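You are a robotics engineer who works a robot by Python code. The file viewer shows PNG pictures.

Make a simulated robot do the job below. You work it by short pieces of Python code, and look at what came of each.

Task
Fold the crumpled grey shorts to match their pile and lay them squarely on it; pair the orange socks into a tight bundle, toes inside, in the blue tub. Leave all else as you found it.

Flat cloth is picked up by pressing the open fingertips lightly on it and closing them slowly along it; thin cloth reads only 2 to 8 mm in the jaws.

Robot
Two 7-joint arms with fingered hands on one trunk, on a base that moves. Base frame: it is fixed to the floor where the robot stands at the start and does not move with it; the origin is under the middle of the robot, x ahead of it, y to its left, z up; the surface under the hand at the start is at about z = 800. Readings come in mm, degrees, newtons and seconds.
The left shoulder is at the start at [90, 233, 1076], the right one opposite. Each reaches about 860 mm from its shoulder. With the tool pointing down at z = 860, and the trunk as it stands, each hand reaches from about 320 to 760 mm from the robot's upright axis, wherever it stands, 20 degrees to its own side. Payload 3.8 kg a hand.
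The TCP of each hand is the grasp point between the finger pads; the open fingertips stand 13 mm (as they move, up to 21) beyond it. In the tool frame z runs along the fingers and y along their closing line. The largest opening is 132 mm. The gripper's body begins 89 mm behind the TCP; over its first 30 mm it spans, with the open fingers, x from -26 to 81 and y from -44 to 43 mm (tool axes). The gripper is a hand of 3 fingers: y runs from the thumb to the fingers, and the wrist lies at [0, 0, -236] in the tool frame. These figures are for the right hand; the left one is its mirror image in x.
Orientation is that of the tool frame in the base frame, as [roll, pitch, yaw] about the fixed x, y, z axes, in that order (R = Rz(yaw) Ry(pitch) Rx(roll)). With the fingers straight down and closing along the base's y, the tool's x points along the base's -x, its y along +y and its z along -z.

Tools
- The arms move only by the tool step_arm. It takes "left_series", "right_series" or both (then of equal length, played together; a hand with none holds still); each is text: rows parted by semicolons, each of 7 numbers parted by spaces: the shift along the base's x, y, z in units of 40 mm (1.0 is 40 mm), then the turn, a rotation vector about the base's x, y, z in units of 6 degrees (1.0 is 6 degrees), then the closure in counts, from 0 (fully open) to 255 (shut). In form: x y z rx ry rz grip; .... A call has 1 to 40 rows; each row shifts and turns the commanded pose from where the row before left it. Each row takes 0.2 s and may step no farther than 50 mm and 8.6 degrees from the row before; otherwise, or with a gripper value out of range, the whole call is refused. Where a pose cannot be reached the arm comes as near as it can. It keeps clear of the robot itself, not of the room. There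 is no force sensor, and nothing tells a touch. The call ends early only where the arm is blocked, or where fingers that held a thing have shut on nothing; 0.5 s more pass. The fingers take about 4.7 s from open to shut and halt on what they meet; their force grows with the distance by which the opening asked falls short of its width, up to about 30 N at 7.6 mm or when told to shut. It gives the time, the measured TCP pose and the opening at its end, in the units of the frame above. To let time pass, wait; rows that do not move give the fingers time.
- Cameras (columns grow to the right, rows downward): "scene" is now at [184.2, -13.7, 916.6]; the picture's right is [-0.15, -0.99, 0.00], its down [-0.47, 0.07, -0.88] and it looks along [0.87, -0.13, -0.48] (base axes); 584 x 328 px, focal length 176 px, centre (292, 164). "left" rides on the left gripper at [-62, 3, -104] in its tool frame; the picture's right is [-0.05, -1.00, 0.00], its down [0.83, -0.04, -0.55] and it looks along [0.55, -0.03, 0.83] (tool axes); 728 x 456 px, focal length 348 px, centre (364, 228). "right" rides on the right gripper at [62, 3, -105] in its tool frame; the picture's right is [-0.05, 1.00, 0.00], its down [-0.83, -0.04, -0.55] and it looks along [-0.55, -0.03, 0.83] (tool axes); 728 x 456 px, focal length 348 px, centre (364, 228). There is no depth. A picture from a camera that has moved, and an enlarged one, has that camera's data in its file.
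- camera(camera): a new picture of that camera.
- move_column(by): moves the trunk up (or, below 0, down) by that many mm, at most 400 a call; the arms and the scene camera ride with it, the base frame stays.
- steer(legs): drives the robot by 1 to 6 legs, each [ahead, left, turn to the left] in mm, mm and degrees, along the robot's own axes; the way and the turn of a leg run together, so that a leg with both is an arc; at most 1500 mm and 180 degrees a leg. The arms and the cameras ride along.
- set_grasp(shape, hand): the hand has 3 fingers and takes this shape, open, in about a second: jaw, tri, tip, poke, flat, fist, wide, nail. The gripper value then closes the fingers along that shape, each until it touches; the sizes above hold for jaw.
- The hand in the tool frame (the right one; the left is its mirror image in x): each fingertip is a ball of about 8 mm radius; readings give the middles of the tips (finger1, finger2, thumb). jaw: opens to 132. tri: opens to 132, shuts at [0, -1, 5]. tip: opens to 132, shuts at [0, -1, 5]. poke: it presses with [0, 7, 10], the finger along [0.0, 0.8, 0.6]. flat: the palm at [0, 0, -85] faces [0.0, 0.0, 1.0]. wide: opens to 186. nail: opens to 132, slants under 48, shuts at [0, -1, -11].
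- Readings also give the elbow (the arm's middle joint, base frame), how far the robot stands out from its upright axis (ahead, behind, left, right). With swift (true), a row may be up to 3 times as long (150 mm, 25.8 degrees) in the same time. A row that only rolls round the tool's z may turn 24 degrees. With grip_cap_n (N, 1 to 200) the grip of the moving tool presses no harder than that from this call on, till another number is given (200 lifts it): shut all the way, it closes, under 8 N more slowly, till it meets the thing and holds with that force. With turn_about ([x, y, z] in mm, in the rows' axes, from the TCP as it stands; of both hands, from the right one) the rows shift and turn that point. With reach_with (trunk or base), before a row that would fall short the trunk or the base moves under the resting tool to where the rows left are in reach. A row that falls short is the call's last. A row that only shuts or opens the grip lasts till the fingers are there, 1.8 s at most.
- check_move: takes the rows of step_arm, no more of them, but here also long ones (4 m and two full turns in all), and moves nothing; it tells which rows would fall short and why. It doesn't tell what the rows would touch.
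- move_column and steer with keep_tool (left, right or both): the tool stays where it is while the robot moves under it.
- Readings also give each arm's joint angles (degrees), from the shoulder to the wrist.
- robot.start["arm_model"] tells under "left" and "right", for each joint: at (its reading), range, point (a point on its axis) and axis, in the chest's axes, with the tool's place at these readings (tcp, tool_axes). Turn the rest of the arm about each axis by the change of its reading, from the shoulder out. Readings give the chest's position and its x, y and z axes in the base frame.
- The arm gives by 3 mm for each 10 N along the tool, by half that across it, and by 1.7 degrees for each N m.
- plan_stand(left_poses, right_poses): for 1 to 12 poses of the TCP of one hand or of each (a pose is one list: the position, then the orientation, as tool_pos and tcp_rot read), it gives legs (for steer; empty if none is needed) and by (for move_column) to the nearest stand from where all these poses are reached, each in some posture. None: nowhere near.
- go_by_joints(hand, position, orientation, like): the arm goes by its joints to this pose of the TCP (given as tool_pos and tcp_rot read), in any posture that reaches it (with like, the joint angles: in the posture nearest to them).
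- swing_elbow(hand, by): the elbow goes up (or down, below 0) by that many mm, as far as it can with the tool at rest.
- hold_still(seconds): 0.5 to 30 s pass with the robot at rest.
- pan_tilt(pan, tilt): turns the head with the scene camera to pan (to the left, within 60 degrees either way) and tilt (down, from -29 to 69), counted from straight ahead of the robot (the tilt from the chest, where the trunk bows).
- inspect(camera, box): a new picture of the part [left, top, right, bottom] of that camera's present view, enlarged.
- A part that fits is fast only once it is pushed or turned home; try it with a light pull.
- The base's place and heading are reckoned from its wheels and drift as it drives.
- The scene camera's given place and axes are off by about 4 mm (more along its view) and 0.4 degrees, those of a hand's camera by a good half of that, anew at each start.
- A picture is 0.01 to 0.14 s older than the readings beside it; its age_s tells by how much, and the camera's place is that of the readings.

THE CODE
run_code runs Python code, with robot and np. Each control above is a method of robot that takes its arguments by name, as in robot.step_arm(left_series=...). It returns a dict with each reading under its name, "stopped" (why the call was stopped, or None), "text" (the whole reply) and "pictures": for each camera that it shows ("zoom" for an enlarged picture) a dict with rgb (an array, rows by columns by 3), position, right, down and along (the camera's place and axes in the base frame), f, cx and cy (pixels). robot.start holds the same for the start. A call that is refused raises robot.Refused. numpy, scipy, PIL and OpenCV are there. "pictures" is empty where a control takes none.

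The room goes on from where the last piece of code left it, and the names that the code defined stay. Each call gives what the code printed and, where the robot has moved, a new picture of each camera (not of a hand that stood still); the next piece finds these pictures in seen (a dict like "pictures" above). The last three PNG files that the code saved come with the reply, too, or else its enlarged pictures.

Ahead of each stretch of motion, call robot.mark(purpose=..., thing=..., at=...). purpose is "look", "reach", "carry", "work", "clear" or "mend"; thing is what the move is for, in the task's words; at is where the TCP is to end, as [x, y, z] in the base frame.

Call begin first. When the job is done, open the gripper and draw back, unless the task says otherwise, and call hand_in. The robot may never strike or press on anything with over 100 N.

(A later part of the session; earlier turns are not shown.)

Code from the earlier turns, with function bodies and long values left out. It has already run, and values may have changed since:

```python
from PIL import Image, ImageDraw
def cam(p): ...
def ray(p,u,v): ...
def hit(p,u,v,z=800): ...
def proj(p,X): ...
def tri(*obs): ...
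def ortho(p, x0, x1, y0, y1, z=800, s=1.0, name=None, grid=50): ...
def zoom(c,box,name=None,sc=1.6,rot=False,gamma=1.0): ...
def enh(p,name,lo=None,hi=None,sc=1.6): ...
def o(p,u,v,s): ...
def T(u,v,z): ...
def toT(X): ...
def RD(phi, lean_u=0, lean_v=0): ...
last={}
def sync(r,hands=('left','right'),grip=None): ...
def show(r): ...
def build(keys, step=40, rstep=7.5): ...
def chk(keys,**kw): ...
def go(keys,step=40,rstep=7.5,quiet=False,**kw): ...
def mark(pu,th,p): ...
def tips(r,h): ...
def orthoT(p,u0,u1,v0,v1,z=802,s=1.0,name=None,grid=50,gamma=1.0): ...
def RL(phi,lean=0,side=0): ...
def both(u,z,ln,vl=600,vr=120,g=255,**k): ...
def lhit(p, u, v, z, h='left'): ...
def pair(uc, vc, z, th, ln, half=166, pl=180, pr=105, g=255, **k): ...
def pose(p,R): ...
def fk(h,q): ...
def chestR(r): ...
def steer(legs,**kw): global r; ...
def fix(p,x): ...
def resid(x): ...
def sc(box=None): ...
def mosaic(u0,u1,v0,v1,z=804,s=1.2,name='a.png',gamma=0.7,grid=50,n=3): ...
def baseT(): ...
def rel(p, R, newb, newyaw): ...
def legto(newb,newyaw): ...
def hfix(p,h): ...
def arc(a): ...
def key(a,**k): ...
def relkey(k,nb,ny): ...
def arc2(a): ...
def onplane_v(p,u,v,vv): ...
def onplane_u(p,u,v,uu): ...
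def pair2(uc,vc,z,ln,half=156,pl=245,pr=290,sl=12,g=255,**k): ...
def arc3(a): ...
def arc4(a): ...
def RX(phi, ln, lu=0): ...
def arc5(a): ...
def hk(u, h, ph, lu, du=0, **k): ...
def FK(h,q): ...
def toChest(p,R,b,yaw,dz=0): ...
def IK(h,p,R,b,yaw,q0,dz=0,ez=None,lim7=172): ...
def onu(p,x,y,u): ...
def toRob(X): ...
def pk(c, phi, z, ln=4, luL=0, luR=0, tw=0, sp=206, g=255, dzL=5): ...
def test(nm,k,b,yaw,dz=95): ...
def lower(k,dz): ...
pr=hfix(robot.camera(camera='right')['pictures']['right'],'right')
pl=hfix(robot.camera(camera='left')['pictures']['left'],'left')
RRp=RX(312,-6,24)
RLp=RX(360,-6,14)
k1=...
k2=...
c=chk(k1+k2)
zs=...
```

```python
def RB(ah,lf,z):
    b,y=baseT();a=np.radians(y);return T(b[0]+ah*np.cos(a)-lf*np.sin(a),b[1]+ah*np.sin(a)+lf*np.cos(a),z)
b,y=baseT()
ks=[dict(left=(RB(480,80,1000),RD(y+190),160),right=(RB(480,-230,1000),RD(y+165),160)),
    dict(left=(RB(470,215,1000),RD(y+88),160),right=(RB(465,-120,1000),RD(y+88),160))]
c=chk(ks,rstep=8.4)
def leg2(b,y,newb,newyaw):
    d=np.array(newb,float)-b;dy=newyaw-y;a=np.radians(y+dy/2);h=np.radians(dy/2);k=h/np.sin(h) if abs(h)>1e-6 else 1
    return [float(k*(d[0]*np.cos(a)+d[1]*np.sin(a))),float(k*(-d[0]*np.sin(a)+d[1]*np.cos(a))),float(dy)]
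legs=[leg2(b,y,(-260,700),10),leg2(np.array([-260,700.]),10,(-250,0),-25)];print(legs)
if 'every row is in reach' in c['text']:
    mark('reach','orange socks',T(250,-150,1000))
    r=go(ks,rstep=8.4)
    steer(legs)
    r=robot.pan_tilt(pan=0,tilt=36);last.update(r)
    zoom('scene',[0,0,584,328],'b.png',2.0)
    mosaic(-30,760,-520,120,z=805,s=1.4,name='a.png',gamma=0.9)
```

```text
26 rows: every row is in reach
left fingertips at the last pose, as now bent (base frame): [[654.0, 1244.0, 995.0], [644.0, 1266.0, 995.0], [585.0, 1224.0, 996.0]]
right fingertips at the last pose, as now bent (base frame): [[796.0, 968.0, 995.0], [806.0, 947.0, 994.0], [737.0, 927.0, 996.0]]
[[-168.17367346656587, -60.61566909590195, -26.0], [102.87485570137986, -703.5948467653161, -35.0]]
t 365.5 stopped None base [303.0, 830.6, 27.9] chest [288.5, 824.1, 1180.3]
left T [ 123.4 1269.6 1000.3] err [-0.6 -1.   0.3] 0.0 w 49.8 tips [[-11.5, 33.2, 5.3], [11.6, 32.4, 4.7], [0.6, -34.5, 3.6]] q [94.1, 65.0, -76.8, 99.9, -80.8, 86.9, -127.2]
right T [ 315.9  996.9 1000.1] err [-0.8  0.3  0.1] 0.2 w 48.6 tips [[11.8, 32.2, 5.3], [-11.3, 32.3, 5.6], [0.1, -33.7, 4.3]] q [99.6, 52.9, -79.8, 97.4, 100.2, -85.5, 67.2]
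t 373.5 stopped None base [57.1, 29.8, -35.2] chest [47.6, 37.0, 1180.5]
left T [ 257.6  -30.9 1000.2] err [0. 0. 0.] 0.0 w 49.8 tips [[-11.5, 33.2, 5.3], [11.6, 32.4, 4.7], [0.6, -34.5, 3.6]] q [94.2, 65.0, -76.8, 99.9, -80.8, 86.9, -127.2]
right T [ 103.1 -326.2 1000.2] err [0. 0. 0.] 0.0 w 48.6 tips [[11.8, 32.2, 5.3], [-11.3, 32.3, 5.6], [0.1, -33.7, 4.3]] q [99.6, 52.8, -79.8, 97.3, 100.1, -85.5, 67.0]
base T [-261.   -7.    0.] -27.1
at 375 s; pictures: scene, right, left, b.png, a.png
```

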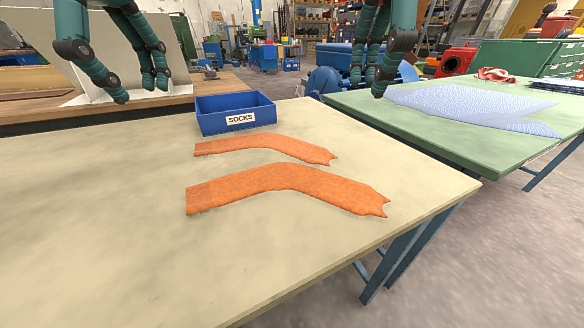

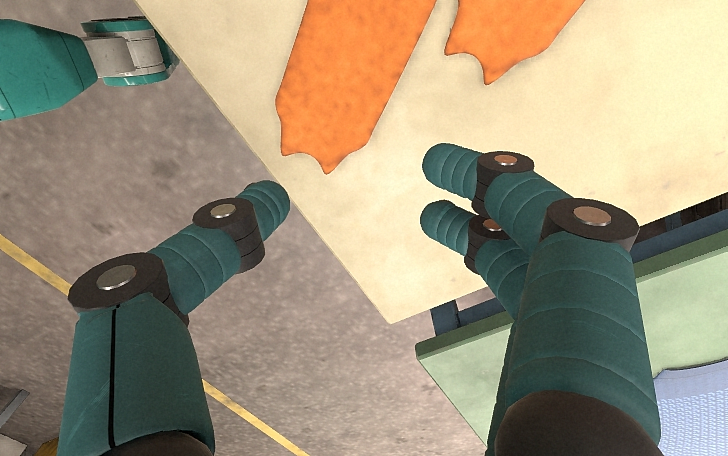

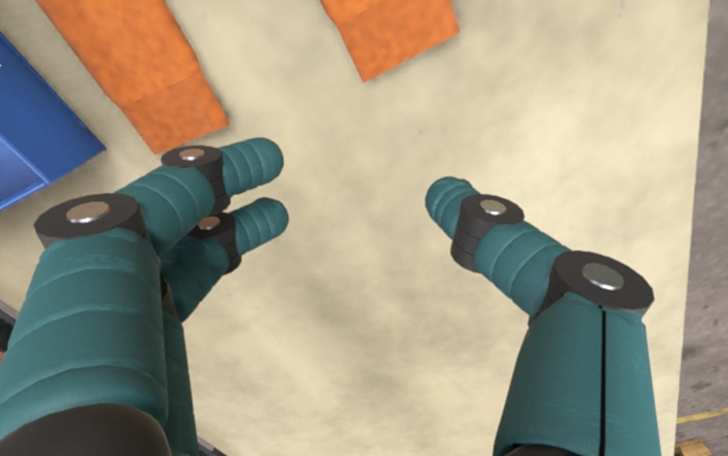

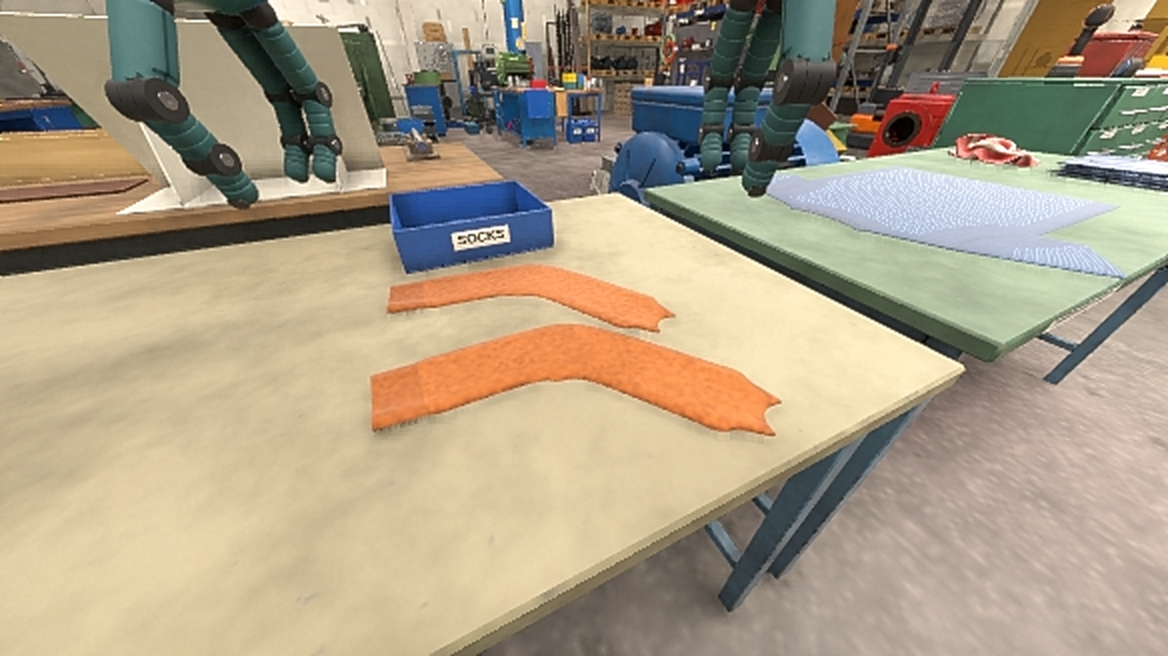

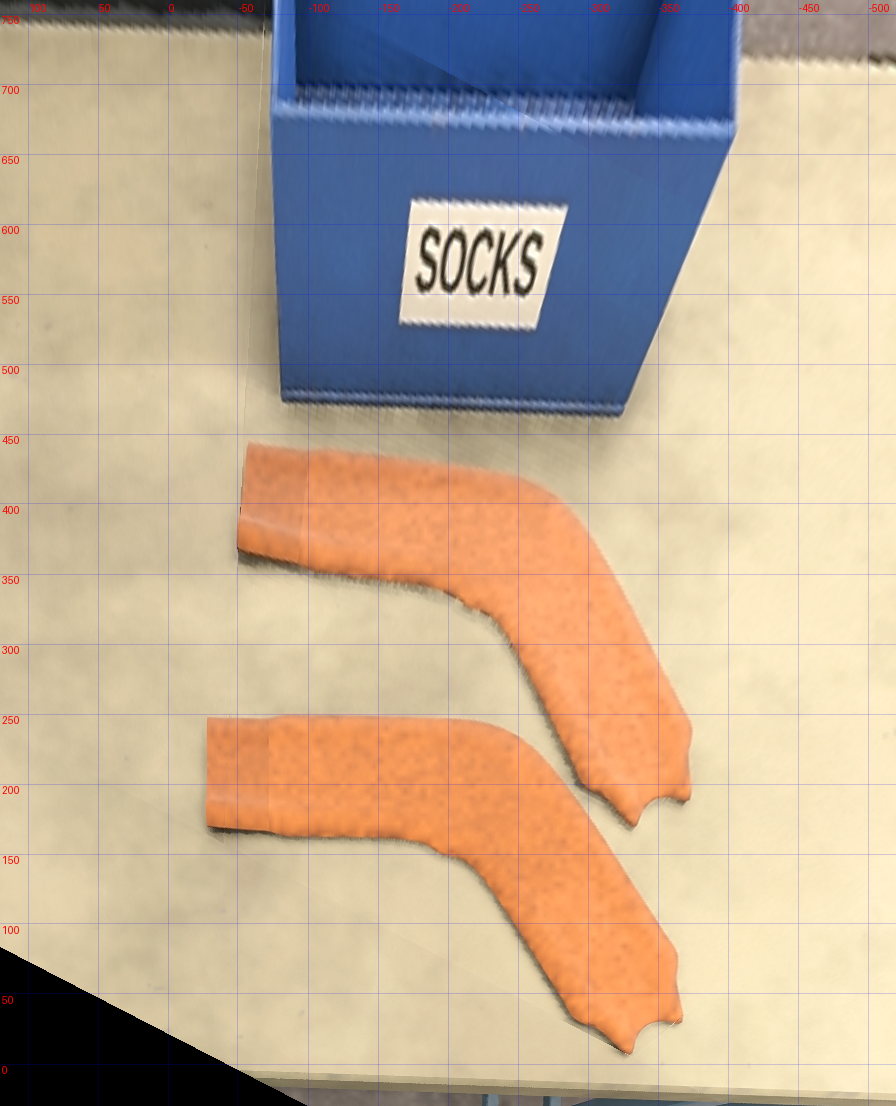

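```python
pr=hfix(robot.camera(camera='right')['pictures']['right'],'right');pl=hfix(robot.camera(camera='left')['pictures']['left'],'left')
zs=sc([175,115,405,235]);Image.fromarray(zs['rgb'].astype(np.uint8)).resize((1168,656),Image.LANCZOS).save('b.png')
orthoT(pr,-30,300,-420,-200,z=803,s=3,name='a.png',grid=20)
orthoT(pl,140,480,-200,20,z=807,s=3,name='c.png',grid=20)
```

```text
at 375 s; pictures: b.png, a.png, c.png
```

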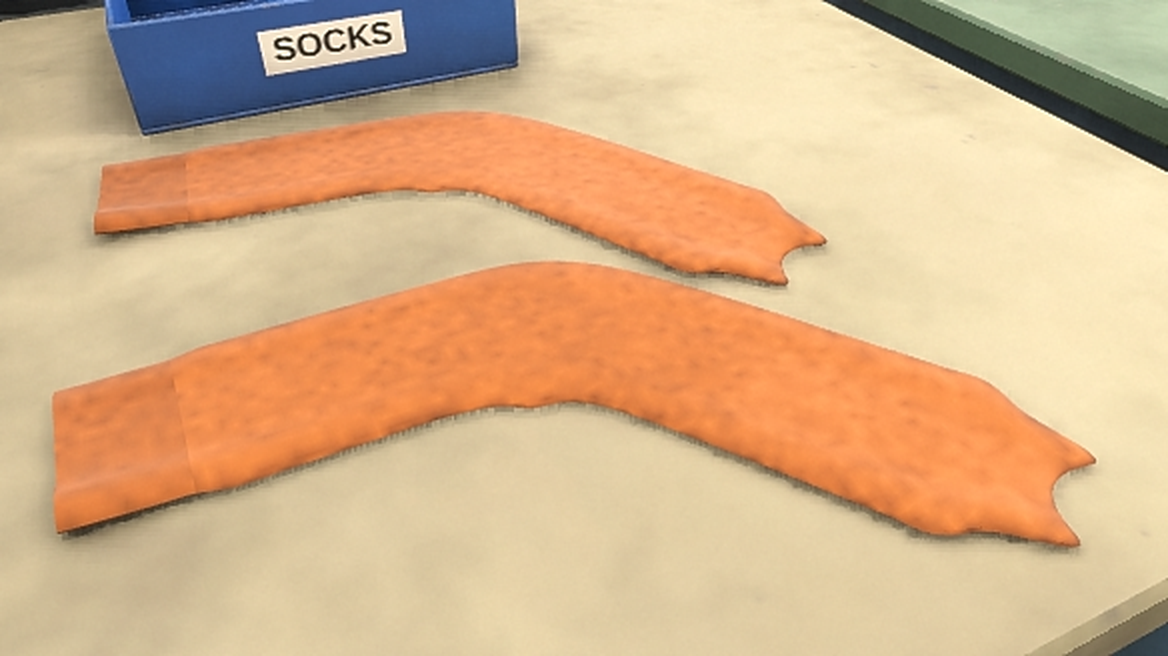

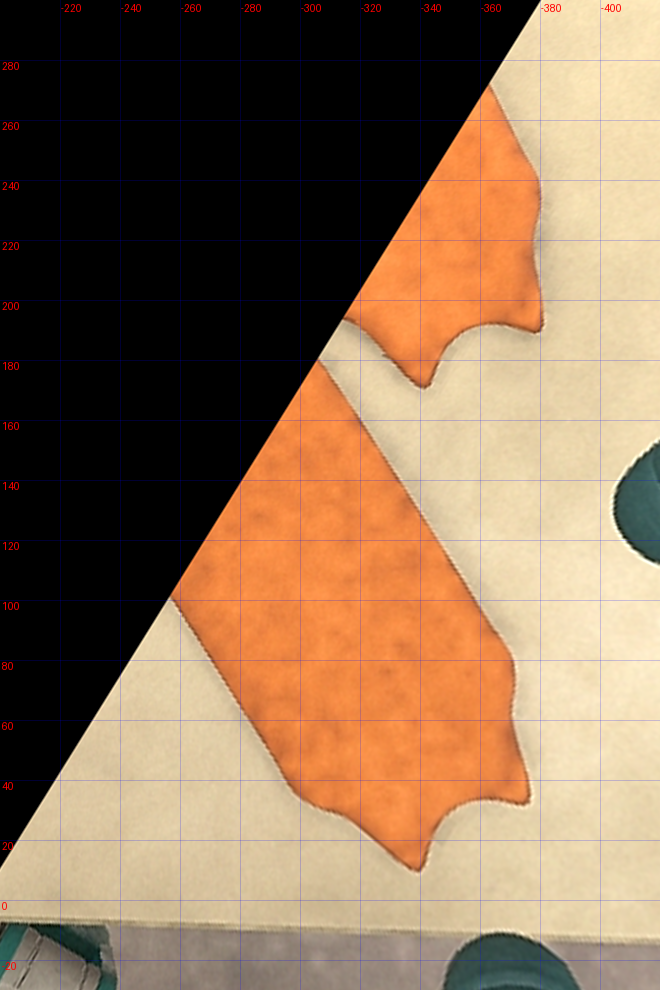

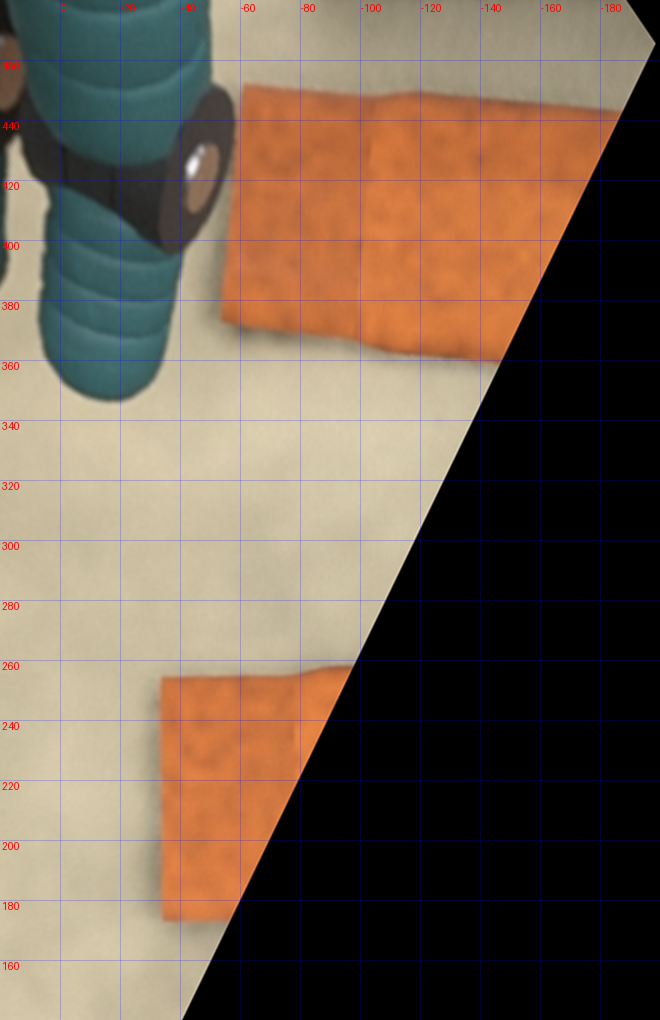

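```python
def az(a): return np.array([np.cos(np.radians(a)),np.sin(np.radians(a))])
pr0,pl0=pr,pl
nR=np.array([192,-357.]);aR=az(25);nL=np.array([412.5,-57.5]);aL=az(-95)
ks=[dict(right=(T(*(nR+6*aR),850),RL(115,5),170),left=(T(*(nL+4*aL),855),RL(175,-5),170),n=12)]
k2=[dict(right=(T(*(nR+26*aR),808),RL(115,8),255),left=(T(*(nL+24*aL),812),RL(175,-8),255)),dict(right=(T(165,-385,940),RL(118,8),255),left=(T(330,-105,945),RL(178,-8),255)),dict(right=(T(55,-341,815),RL(120,22),255),left=(T(213,-58,820),RL(180,-22),255))]
c=chk(ks+k2)
if 'every row is in reach' in c['text']:
    mark('reach','orange socks',T(*(nR+6*aR),850));r=go(ks)
    pr=hfix(robot.camera(camera='right')['pictures']['right'],'right');pl=hfix(robot.camera(camera='left')['pictures']['left'],'left')
```

```text
27 rows: every row is in reach
left fingertips at the last pose, as now bent (base frame): [[535.0, -62.0, 803.0], [511.0, -59.0, 803.0], [515.0, -121.0, 829.0]]
right fingertips at the last pose, as now bent (base frame): [[347.0, -323.0, 822.0], [356.0, -346.0, 822.0], [295.0, -357.0, 798.0]]
t 378.4 stopped None base [57.0, 29.6, -35.2] chest [46.8, 36.8, 1180.7]
left T [411.7 -63.  854.3] err [-0.7 -1.5 -0.7] 0.2 w 43.5 tips [[-12.2, 30.2, 6.2], [11.7, 30.8, 5.0], [-0.1, -30.9, 3.7]] q [84.4, 40.8, -82.1, 43.7, -80.0, 73.5, -49.8]
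right T [ 197.5 -355.4  849.6] err [-0.  -1.  -0.4] 0.4 w 43.8 tips [[11.5, 29.6, 4.4], [-12.0, 30.5, 4.4], [1.2, -30.9, 3.9]] q [86.5, 36.5, -83.0, 68.0, 90.0, -71.1, -2.5]
at 378 s; pictures: scene, right, left
```

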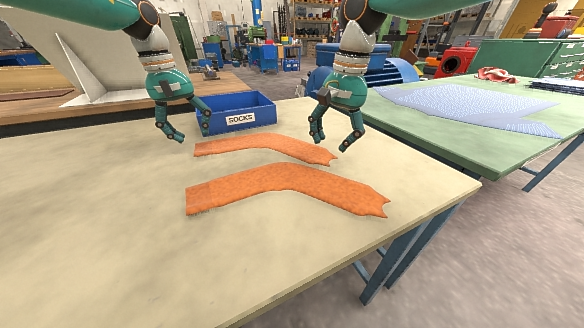

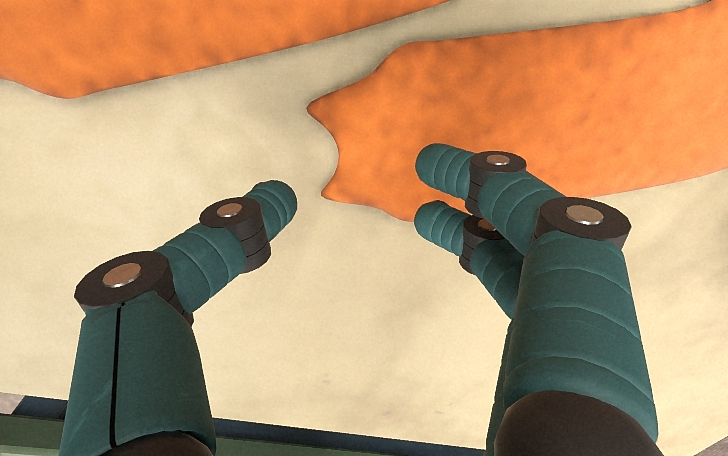

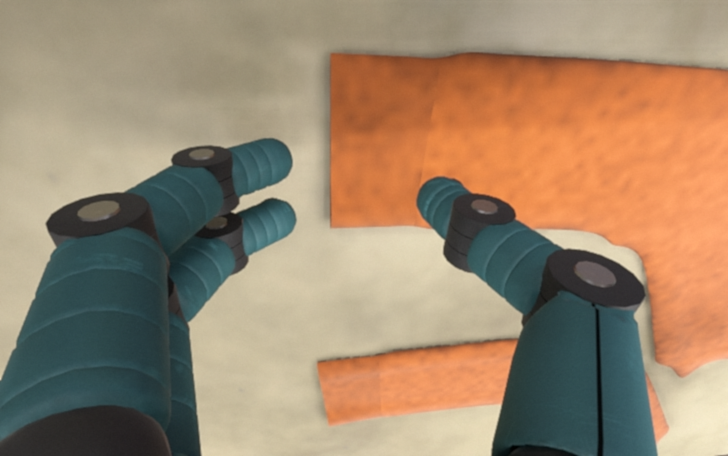

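```python
for a,b in [((446,53),(307,108)),((487,84),(321,193))]:
    t=tri((pr0,*a),(pr,*b));print('R',toT(t[0]).round(1),t[1])
for a,b in [((228,124),(331,227)),((155,153),(331,53)),((459,33),(330,424)),((364,81),(318,363))]:
    t=tri((pl0,*a),(pl,*b));print('L',toT(t[0]).round(1),t[1])
print('notch',[toT(hit(pr,339,155,z)).round() for z in(803,808)])
print('cuff',[[toT(hit(pl,x,y,z)).round() for x,y in[(331,227),(331,53)]] for z in(807,812)])
t=tri((pr,307,108),o(zs,786,284,2));print(toT(t[0]).round(1),t[1])
t=tri((pl,331,227),o(zs,95,232,2));print(toT(t[0]).round(1),t[1])
```

```text
R [ 174.1 -345.2  785.2] [0.2 0.2]
R [ 194.6 -387.4  782.2] [0.2 0.2]
L [372.3 -53.  810.8] [1.5 1.5]
L [452.1 -60.1 804.4] [1.5 1.5]
L [174.4 -33.5 809.7] [0.4 0.4]
L [253.3 -32.8 806. ] [1.1 1.1]
notch [array([ 193., -355.,  803.]), array([ 192., -354.,  808.])]
cuff [[array([370., -51., 807.]), array([452., -59., 807.])], [array([373., -52., 812.]), array([453., -59., 812.])]]
[ 174.6 -339.7  799.3] [1.9 1.9]
[368.4 -50.3 805.3] [0.9 0.9]
at 378 s; pictures: none, as the robot has not moved
```

```python
nR=np.array([193,-355.]);nL=np.array([411.5,-55.]);
mark('reach','orange socks',T(*(nR+6*aR),810))
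r=go([dict(right=(T(*(nR+6*aR),818),RL(115,5),170),left=(T(*(nL+4*aL),824),RL(175,-5),170),n=2),
      dict(right=(T(*(nR+6*aR),811),None,170),left=(T(*(nL+4*aL),817),None,170),n=2)])
zoom('scene',[150,90,390,210],'b.png',2.0)
```

```text
t 379.5 stopped None base [57.0, 29.7, -35.2] chest [45.9, 37.0, 1180.8]
left T [411.4 -60.  819.7] err [ 0.1 -1.1  2.7] 0.2 w 43.8 tips [[-12.0, 30.2, 5.1], [11.7, 30.8, 5.0], [-0.1, -30.9, 3.7]] q [81.6, 38.0, -82.4, 39.6, -80.5, 70.8, -52.1]
right T [ 198.1 -353.2  811.7] err [-0.4 -0.7  0.7] 0.3 w 43.8 tips [[11.5, 29.6, 4.4], [-12.0, 30.5, 4.4], [1.2, -30.9, 3.9]] q [83.2, 33.5, -83.5, 64.1, 88.1, -68.4, -4.0]
at 380 s; pictures: scene, right, left, b.png
```

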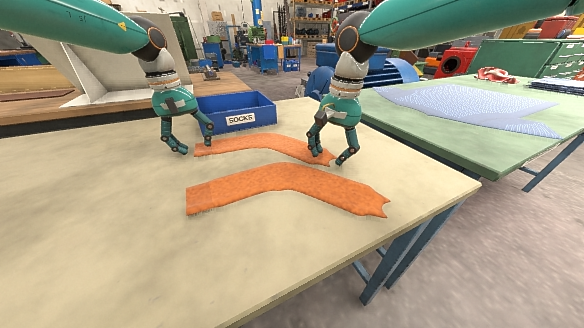

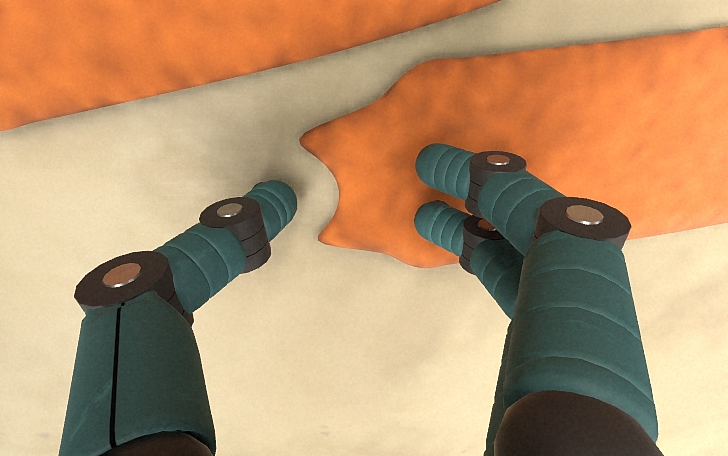

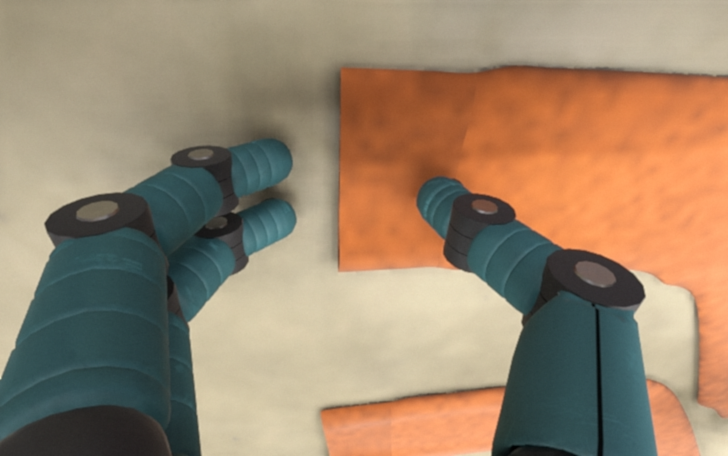

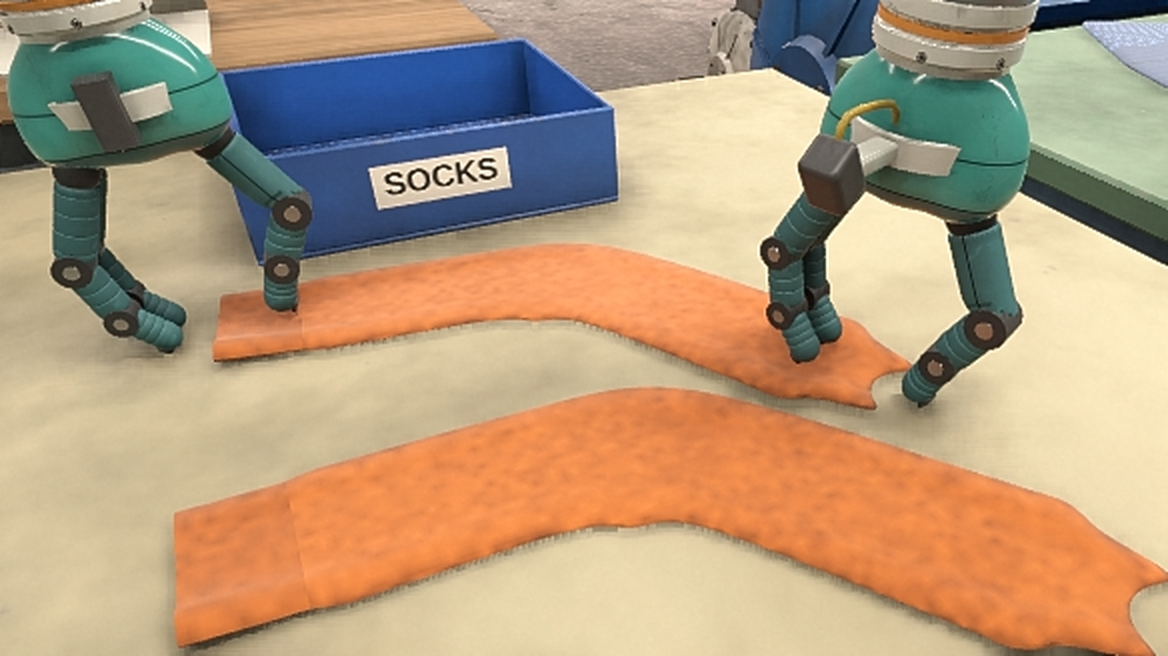

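```python
mark('reach','orange socks',T(*(nR+26*aR),808))
r=go([dict(right=(T(*(nR+26*aR),808),RL(115,7),255),left=(T(*(nL+24*aL),816),RL(175,-7),255),n=10,ramp=True),dict(right=(None,None,255),left=(None,None,255),n=2)])
zoom('scene',[150,90,390,210],'b.png',2.0)
```

```text
t 382.4 stopped None base [57.0, 29.7, -35.2] chest [46.8, 36.9, 1180.8]
left T [408.8 -80.1 815.9] err [-0.8 -1.1 -0.1] 0.3 w 0.2 tips [[-13.1, 2.2, 1.5], [12.3, 0.2, 0.6], [-0.3, 1.8, -1.5]] q [81.5, 35.4, -81.2, 36.4, -79.5, 70.1, -53.4]
right T [ 216.1 -344.3  807.8] err [-0.5 -0.2 -0.2] 0.3 w 2.6 tips [[11.8, 0.8, 1.1], [-11.8, 4.5, 3.2], [-0.4, 0.4, -1.4]] q [82.9, 30.9, -82.5, 60.5, 87.7, -66.7, -5.3]
at 382 s; pictures: scene, right, left, b.png
```

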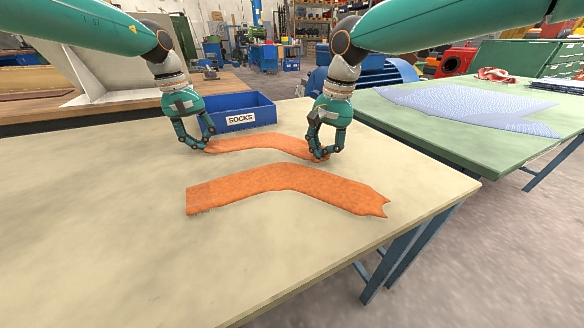

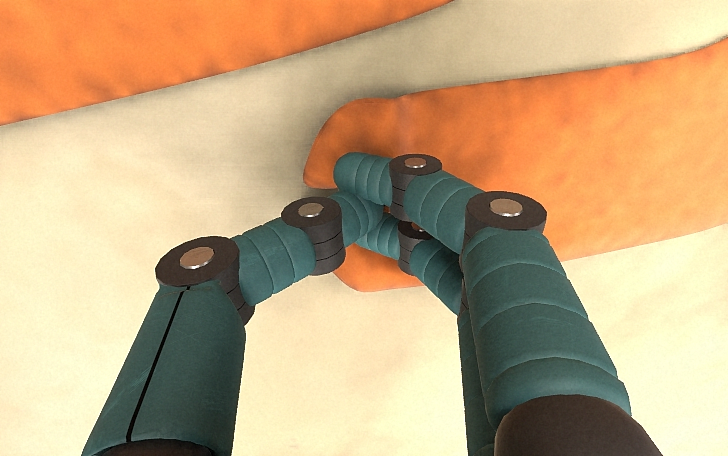

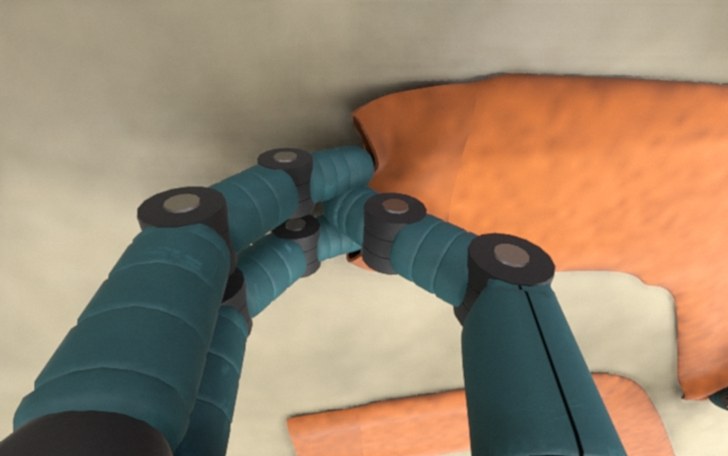

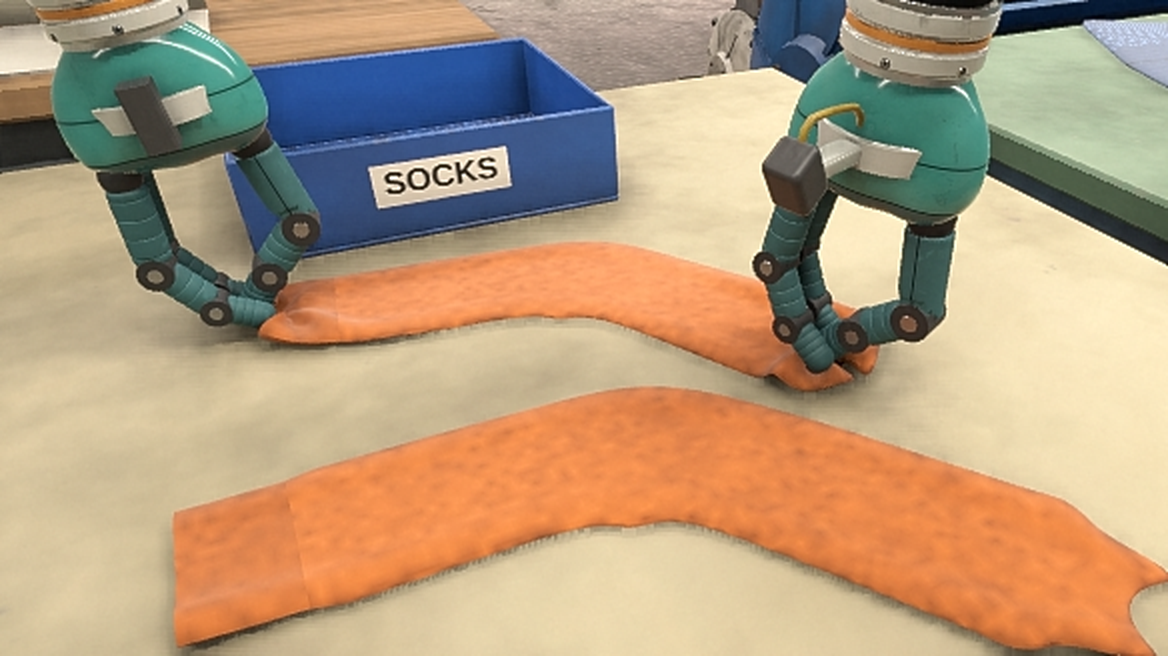

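```python
zoom('right',[260,80,500,310],'a.png',1.5)
zoom('left',[260,70,500,300],'c.png',1.5)
a=sc([185,130,235,165])['rgb'];b=sc([295,140,345,175])['rgb']
Image.fromarray(np.vstack([a,b]).astype(np.uint8)).resize((1022,1148),Image.LANCZOS).save('b.png')
```

```text
at 382 s; pictures: a.png, c.png, b.png
```

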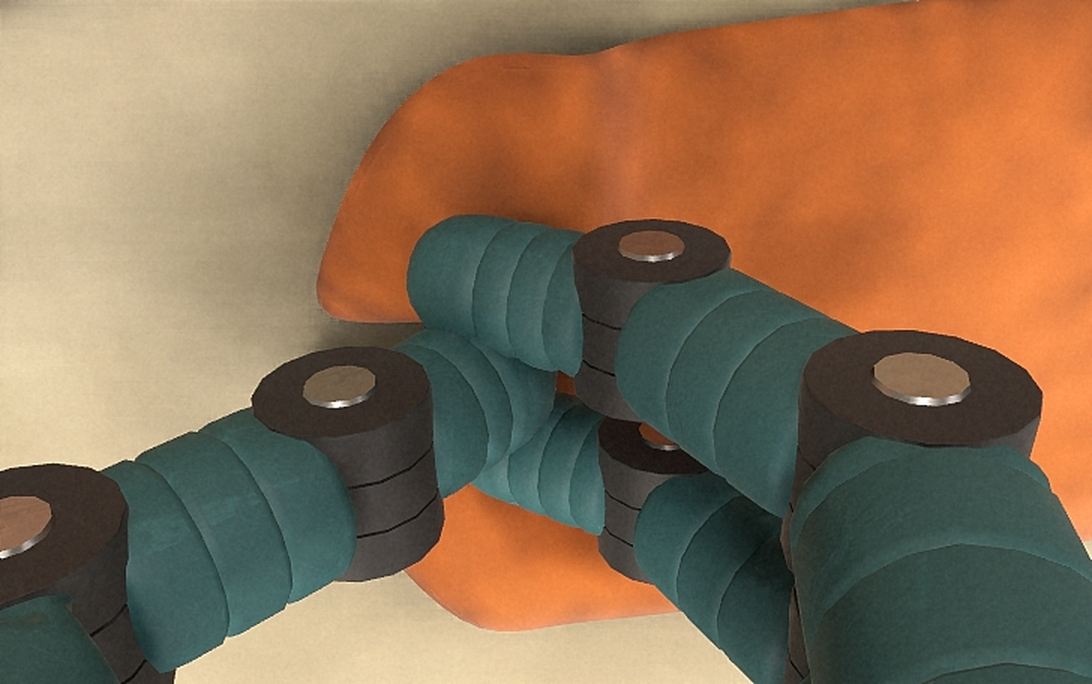

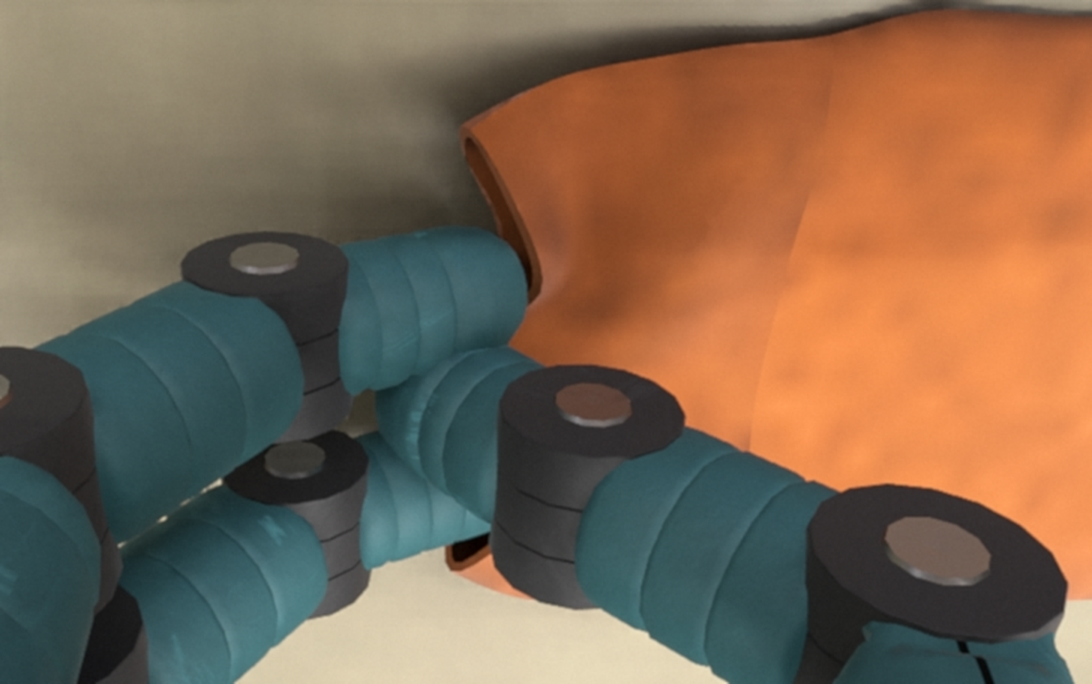

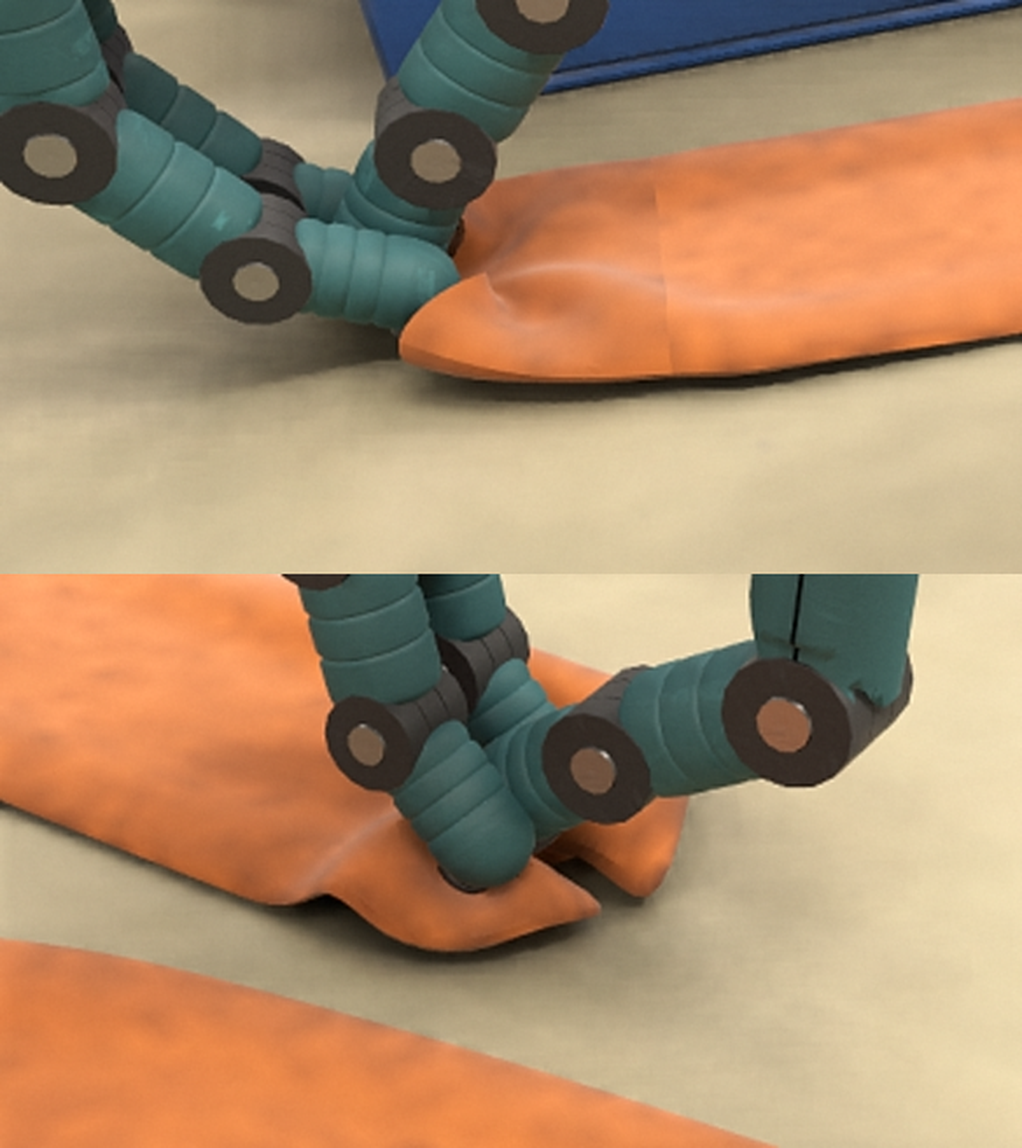

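```python
mark('carry','orange socks',T(*(nR+28*aR),845))
r=go([dict(right=(T(*(nR+28*aR),845),None,255),left=(T(*(nL+26*aL),851),None,255),n=4)])
zoom('scene',[150,90,390,210],'b.png',2.0)
```

```text
t 383.9 stopped stopped in row 4 (right hand): the held thing left the tool; the commanded pose is now the measured one base [57.0, 29.7, -35.2] chest [47.4, 36.5, 1180.1]
left T [408.6 -81.7 851.3] err [-0.8 -0.7  0.3] 0.3 w 0.0 tips [[-11.6, 3.7, 3.4], [12.1, 0.8, 3.4], [0.1, 0.8, -0.8]] q [84.4, 39.0, -81.0, 42.1, -79.5, 72.7, -50.1]
right T [ 218.3 -344.2  845.5] err [-0.2 -1.   0.5] 0.3 w 0.0 tips [[11.5, -0.1, 2.0], [-12.6, -4.8, 0.5], [-0.5, 3.8, -2.0]] q [86.7, 33.4, -82.5, 63.8, 90.0, -69.3, -3.8]
time_s: 383.9
left_tool_pos: [709.0, -138.5, 851.3]
left_tcp_rot: [-172.9, -0.2, 166.7]
left_gripper_width: 0.0
left_shape: jaw
left_fingertips: [[-11.6, 3.7, 3.4], [12.1, 0.8, 3.4], [0.1, 0.8, -0.8]]
left_joint angles: [84.4, 39.0, -81.0, 42.1, -79.5, 72.7, -50.1]
left_elbow: [525.0, 110.1, 1150.0]
right_tool_pos: [483.6, -371.5, 845.5]
right_tcp_rot: [173.0, 0.2, 106.7]
right_gripper_width: 0.0
right_shape: jaw
right_fingertips: [[11.5, -0.1, 2.0], [-12.6, -4.8, 0.5], [-0.5, 3.8, -2.0]]
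right_joint angles: [86.7, 33.4, -82.5, 63.8, 90.0, -69.3, -3.8]
right_elbow: [167.9, -415.1, 1151.1]
left joints allow a turn about the tool's z of: [120.0, -220.0]
right joints allow a turn about the tool's z of: [170.0, -160.0]
trunk travel left (down, up): [-477.0, 5.0]
robot x, y, heading: [57.0, 29.7, -35.2]
stands out: [700.0, 280.0, 400.0, 380.0]
chest position: [47.4, 36.5, 1180.1]
chest axes: [[0.8106, -0.5675, -0.1446], [0.5735, 0.8192, 0.0], [0.1184, -0.0829, 0.9895]]
head pan, tilt: [-0.1, 36.1]
stopped in row 4 (right hand): the held thing left the tool; the commanded pose is now the measured one
at 384 s; pictures: scene, right, left, b.png
```

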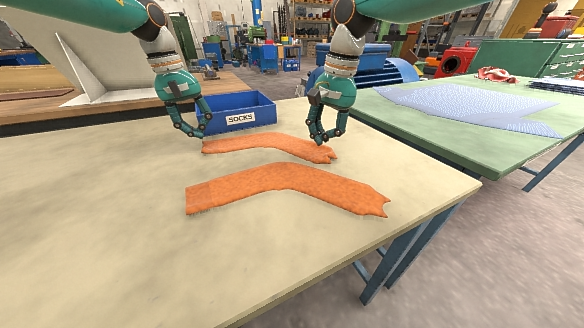

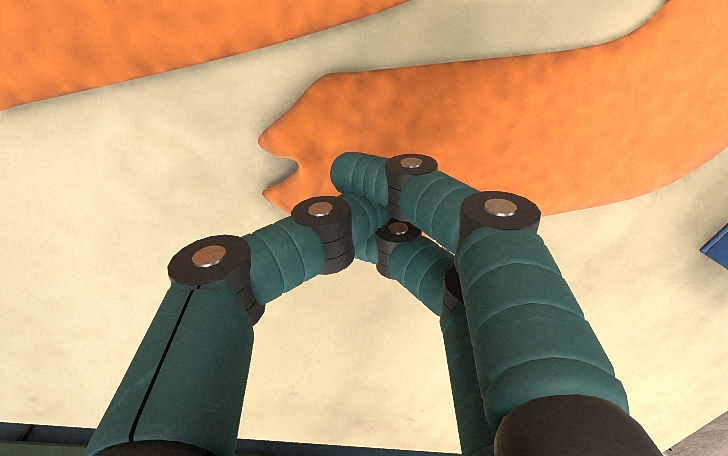

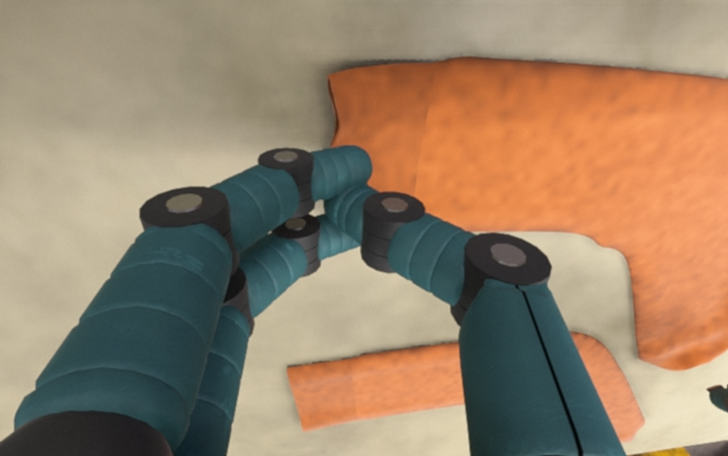

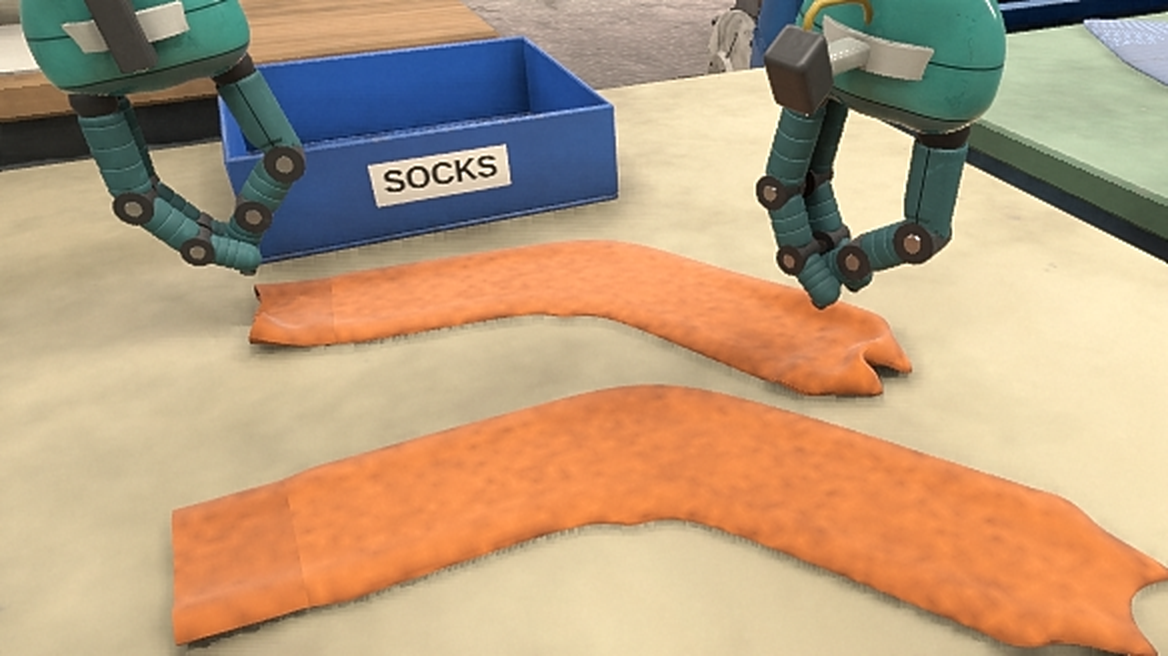

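```python
pr=hfix(robot.camera(camera='right')['pictures']['right'],'right');pl=hfix(robot.camera(camera='left')['pictures']['left'],'left')
print('toe',[toT(hit(pr,x,y,803)).round()[:2] for x,y in[(258,141),(262,193),(298,163),(325,74),(560,55)]])
print('cuff',[toT(hit(pl,x,y,809)).round()[:2] for x,y in[(329,77),(338,125),(450,59)]])
nR=toT(hit(pr,298,163,803))[:2];cR=nR+46*aR;cL=np.array([411.,-66])+44*aL;print(cR,cL)
mark('mend','orange socks',T(*cR,811))
r=go([dict(right=(T(*cR,835),RL(115,1),145),left=(T(*cL,841),RL(175,1),145),n=9),
      dict(right=(T(*cR,819),None,145),left=(T(*cL,826),None,145),n=2),dict(right=(T(*cR,811),None,145),left=(T(*cL,818),None,145),n=2)])
zoom('scene',[150,90,390,210],'b.png',2.0)
```

```text
toe [array([ 180., -348.]), array([ 187., -371.]), array([ 199., -352.]), array([ 198., -313.]), array([ 286., -272.])]
cuff [array([441., -78.]), array([422., -80.]), array([ 445., -127.])]
[ 240.34424203 -332.24245576] [ 407.16514732 -109.83256672]
t 386.4 stopped None base [57.0, 29.7, -35.2] chest [47.7, 36.4, 1180.0]
left T [ 405.8 -108.6  841.3] err [-1.2  1.4 23.3] 0.2 w 57.4 tips [[-12.0, 36.1, 4.7], [11.0, 36.9, 5.5], [-0.9, -38.0, 3.7]] q [88.0, 17.7, -81.6, 8.1, -83.3, 79.4, -61.0]
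right T [ 240.6 -332.   826.8] err [ 0.3  0.2 15.8] 0.5 w 56.5 tips [[12.6, 37.1, 5.9], [-12.0, 35.2, 4.9], [0.0, -37.7, 3.8]] q [87.9, 20.4, -82.8, 42.6, 91.9, -74.8, -12.2]
at 386 s; pictures: scene, right, left, b.png
```

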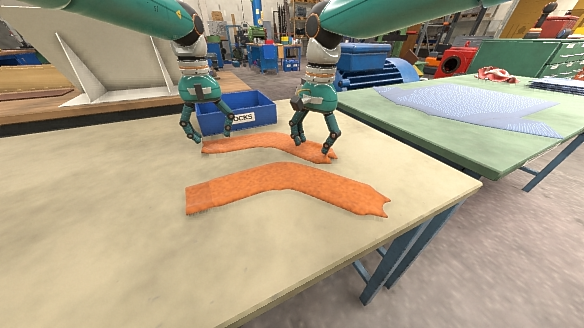

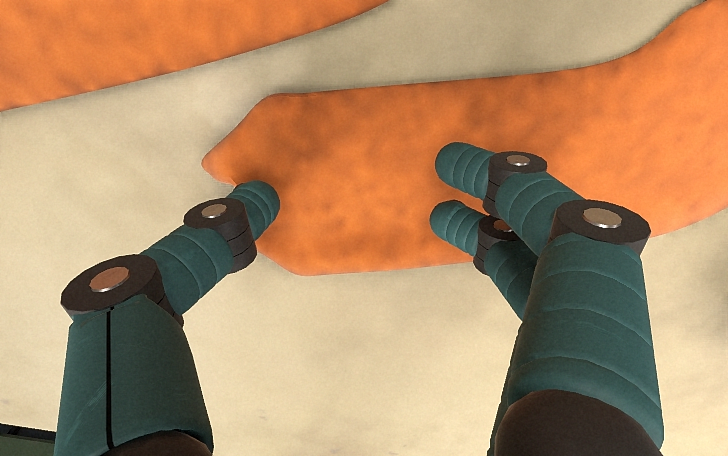

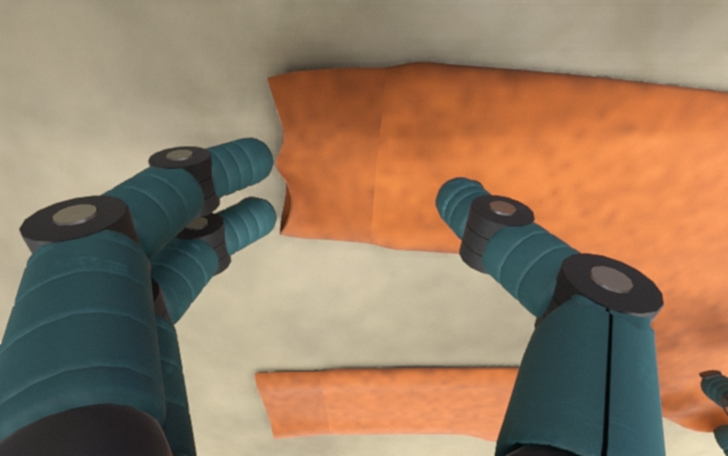

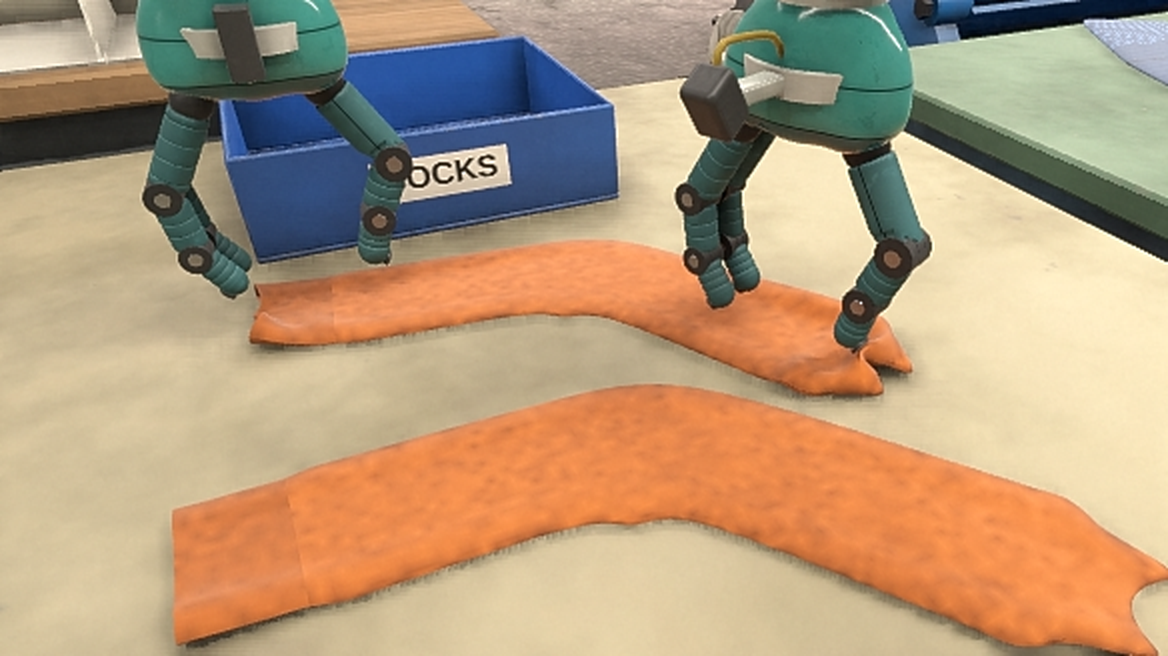

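```python
sync(r)
mark('mend','orange socks',T(*cR,827))
steer([[70,0,0]],keep_tool='both')
pr=hfix(robot.camera(camera='right')['pictures']['right'],'right');pl=hfix(robot.camera(camera='left')['pictures']['left'],'left')
orthoT(pr,150,330,-400,-240,z=803,s=4,name='a.png',grid=20)
orthoT(pl,340,480,-200,-40,z=809,s=4,name='c.png',grid=20)
mosaic(-30,520,-420,20,z=805,s=1.8,name='b.png',gamma=0.9)
```

```text
t 387.2 stopped None base [56.8, 26.0, -34.8] chest [50.6, 34.2, 1179.6]
left T [ 407.1 -109.4  840.6] err [0. 0. 0.] 0.0 w 57.4 tips [[-12.0, 36.1, 4.7], [11.0, 36.9, 5.5], [-0.9, -38.0, 3.7]] q [88.5, 14.4, -83.3, 1.1, -81.0, 79.7, -64.6]
right T [ 241.4 -332.5  826. ] err [0. 0. 0.] 0.0 w 56.5 tips [[12.6, 37.1, 5.9], [-12.0, 35.2, 4.9], [0.0, -37.7, 3.8]] q [87.9, 21.1, -82.9, 44.1, 91.7, -74.6, -11.3]
base T [-260.  -11.    0.] -26.7
at 387 s; pictures: scene, a.png, c.png, b.png
```

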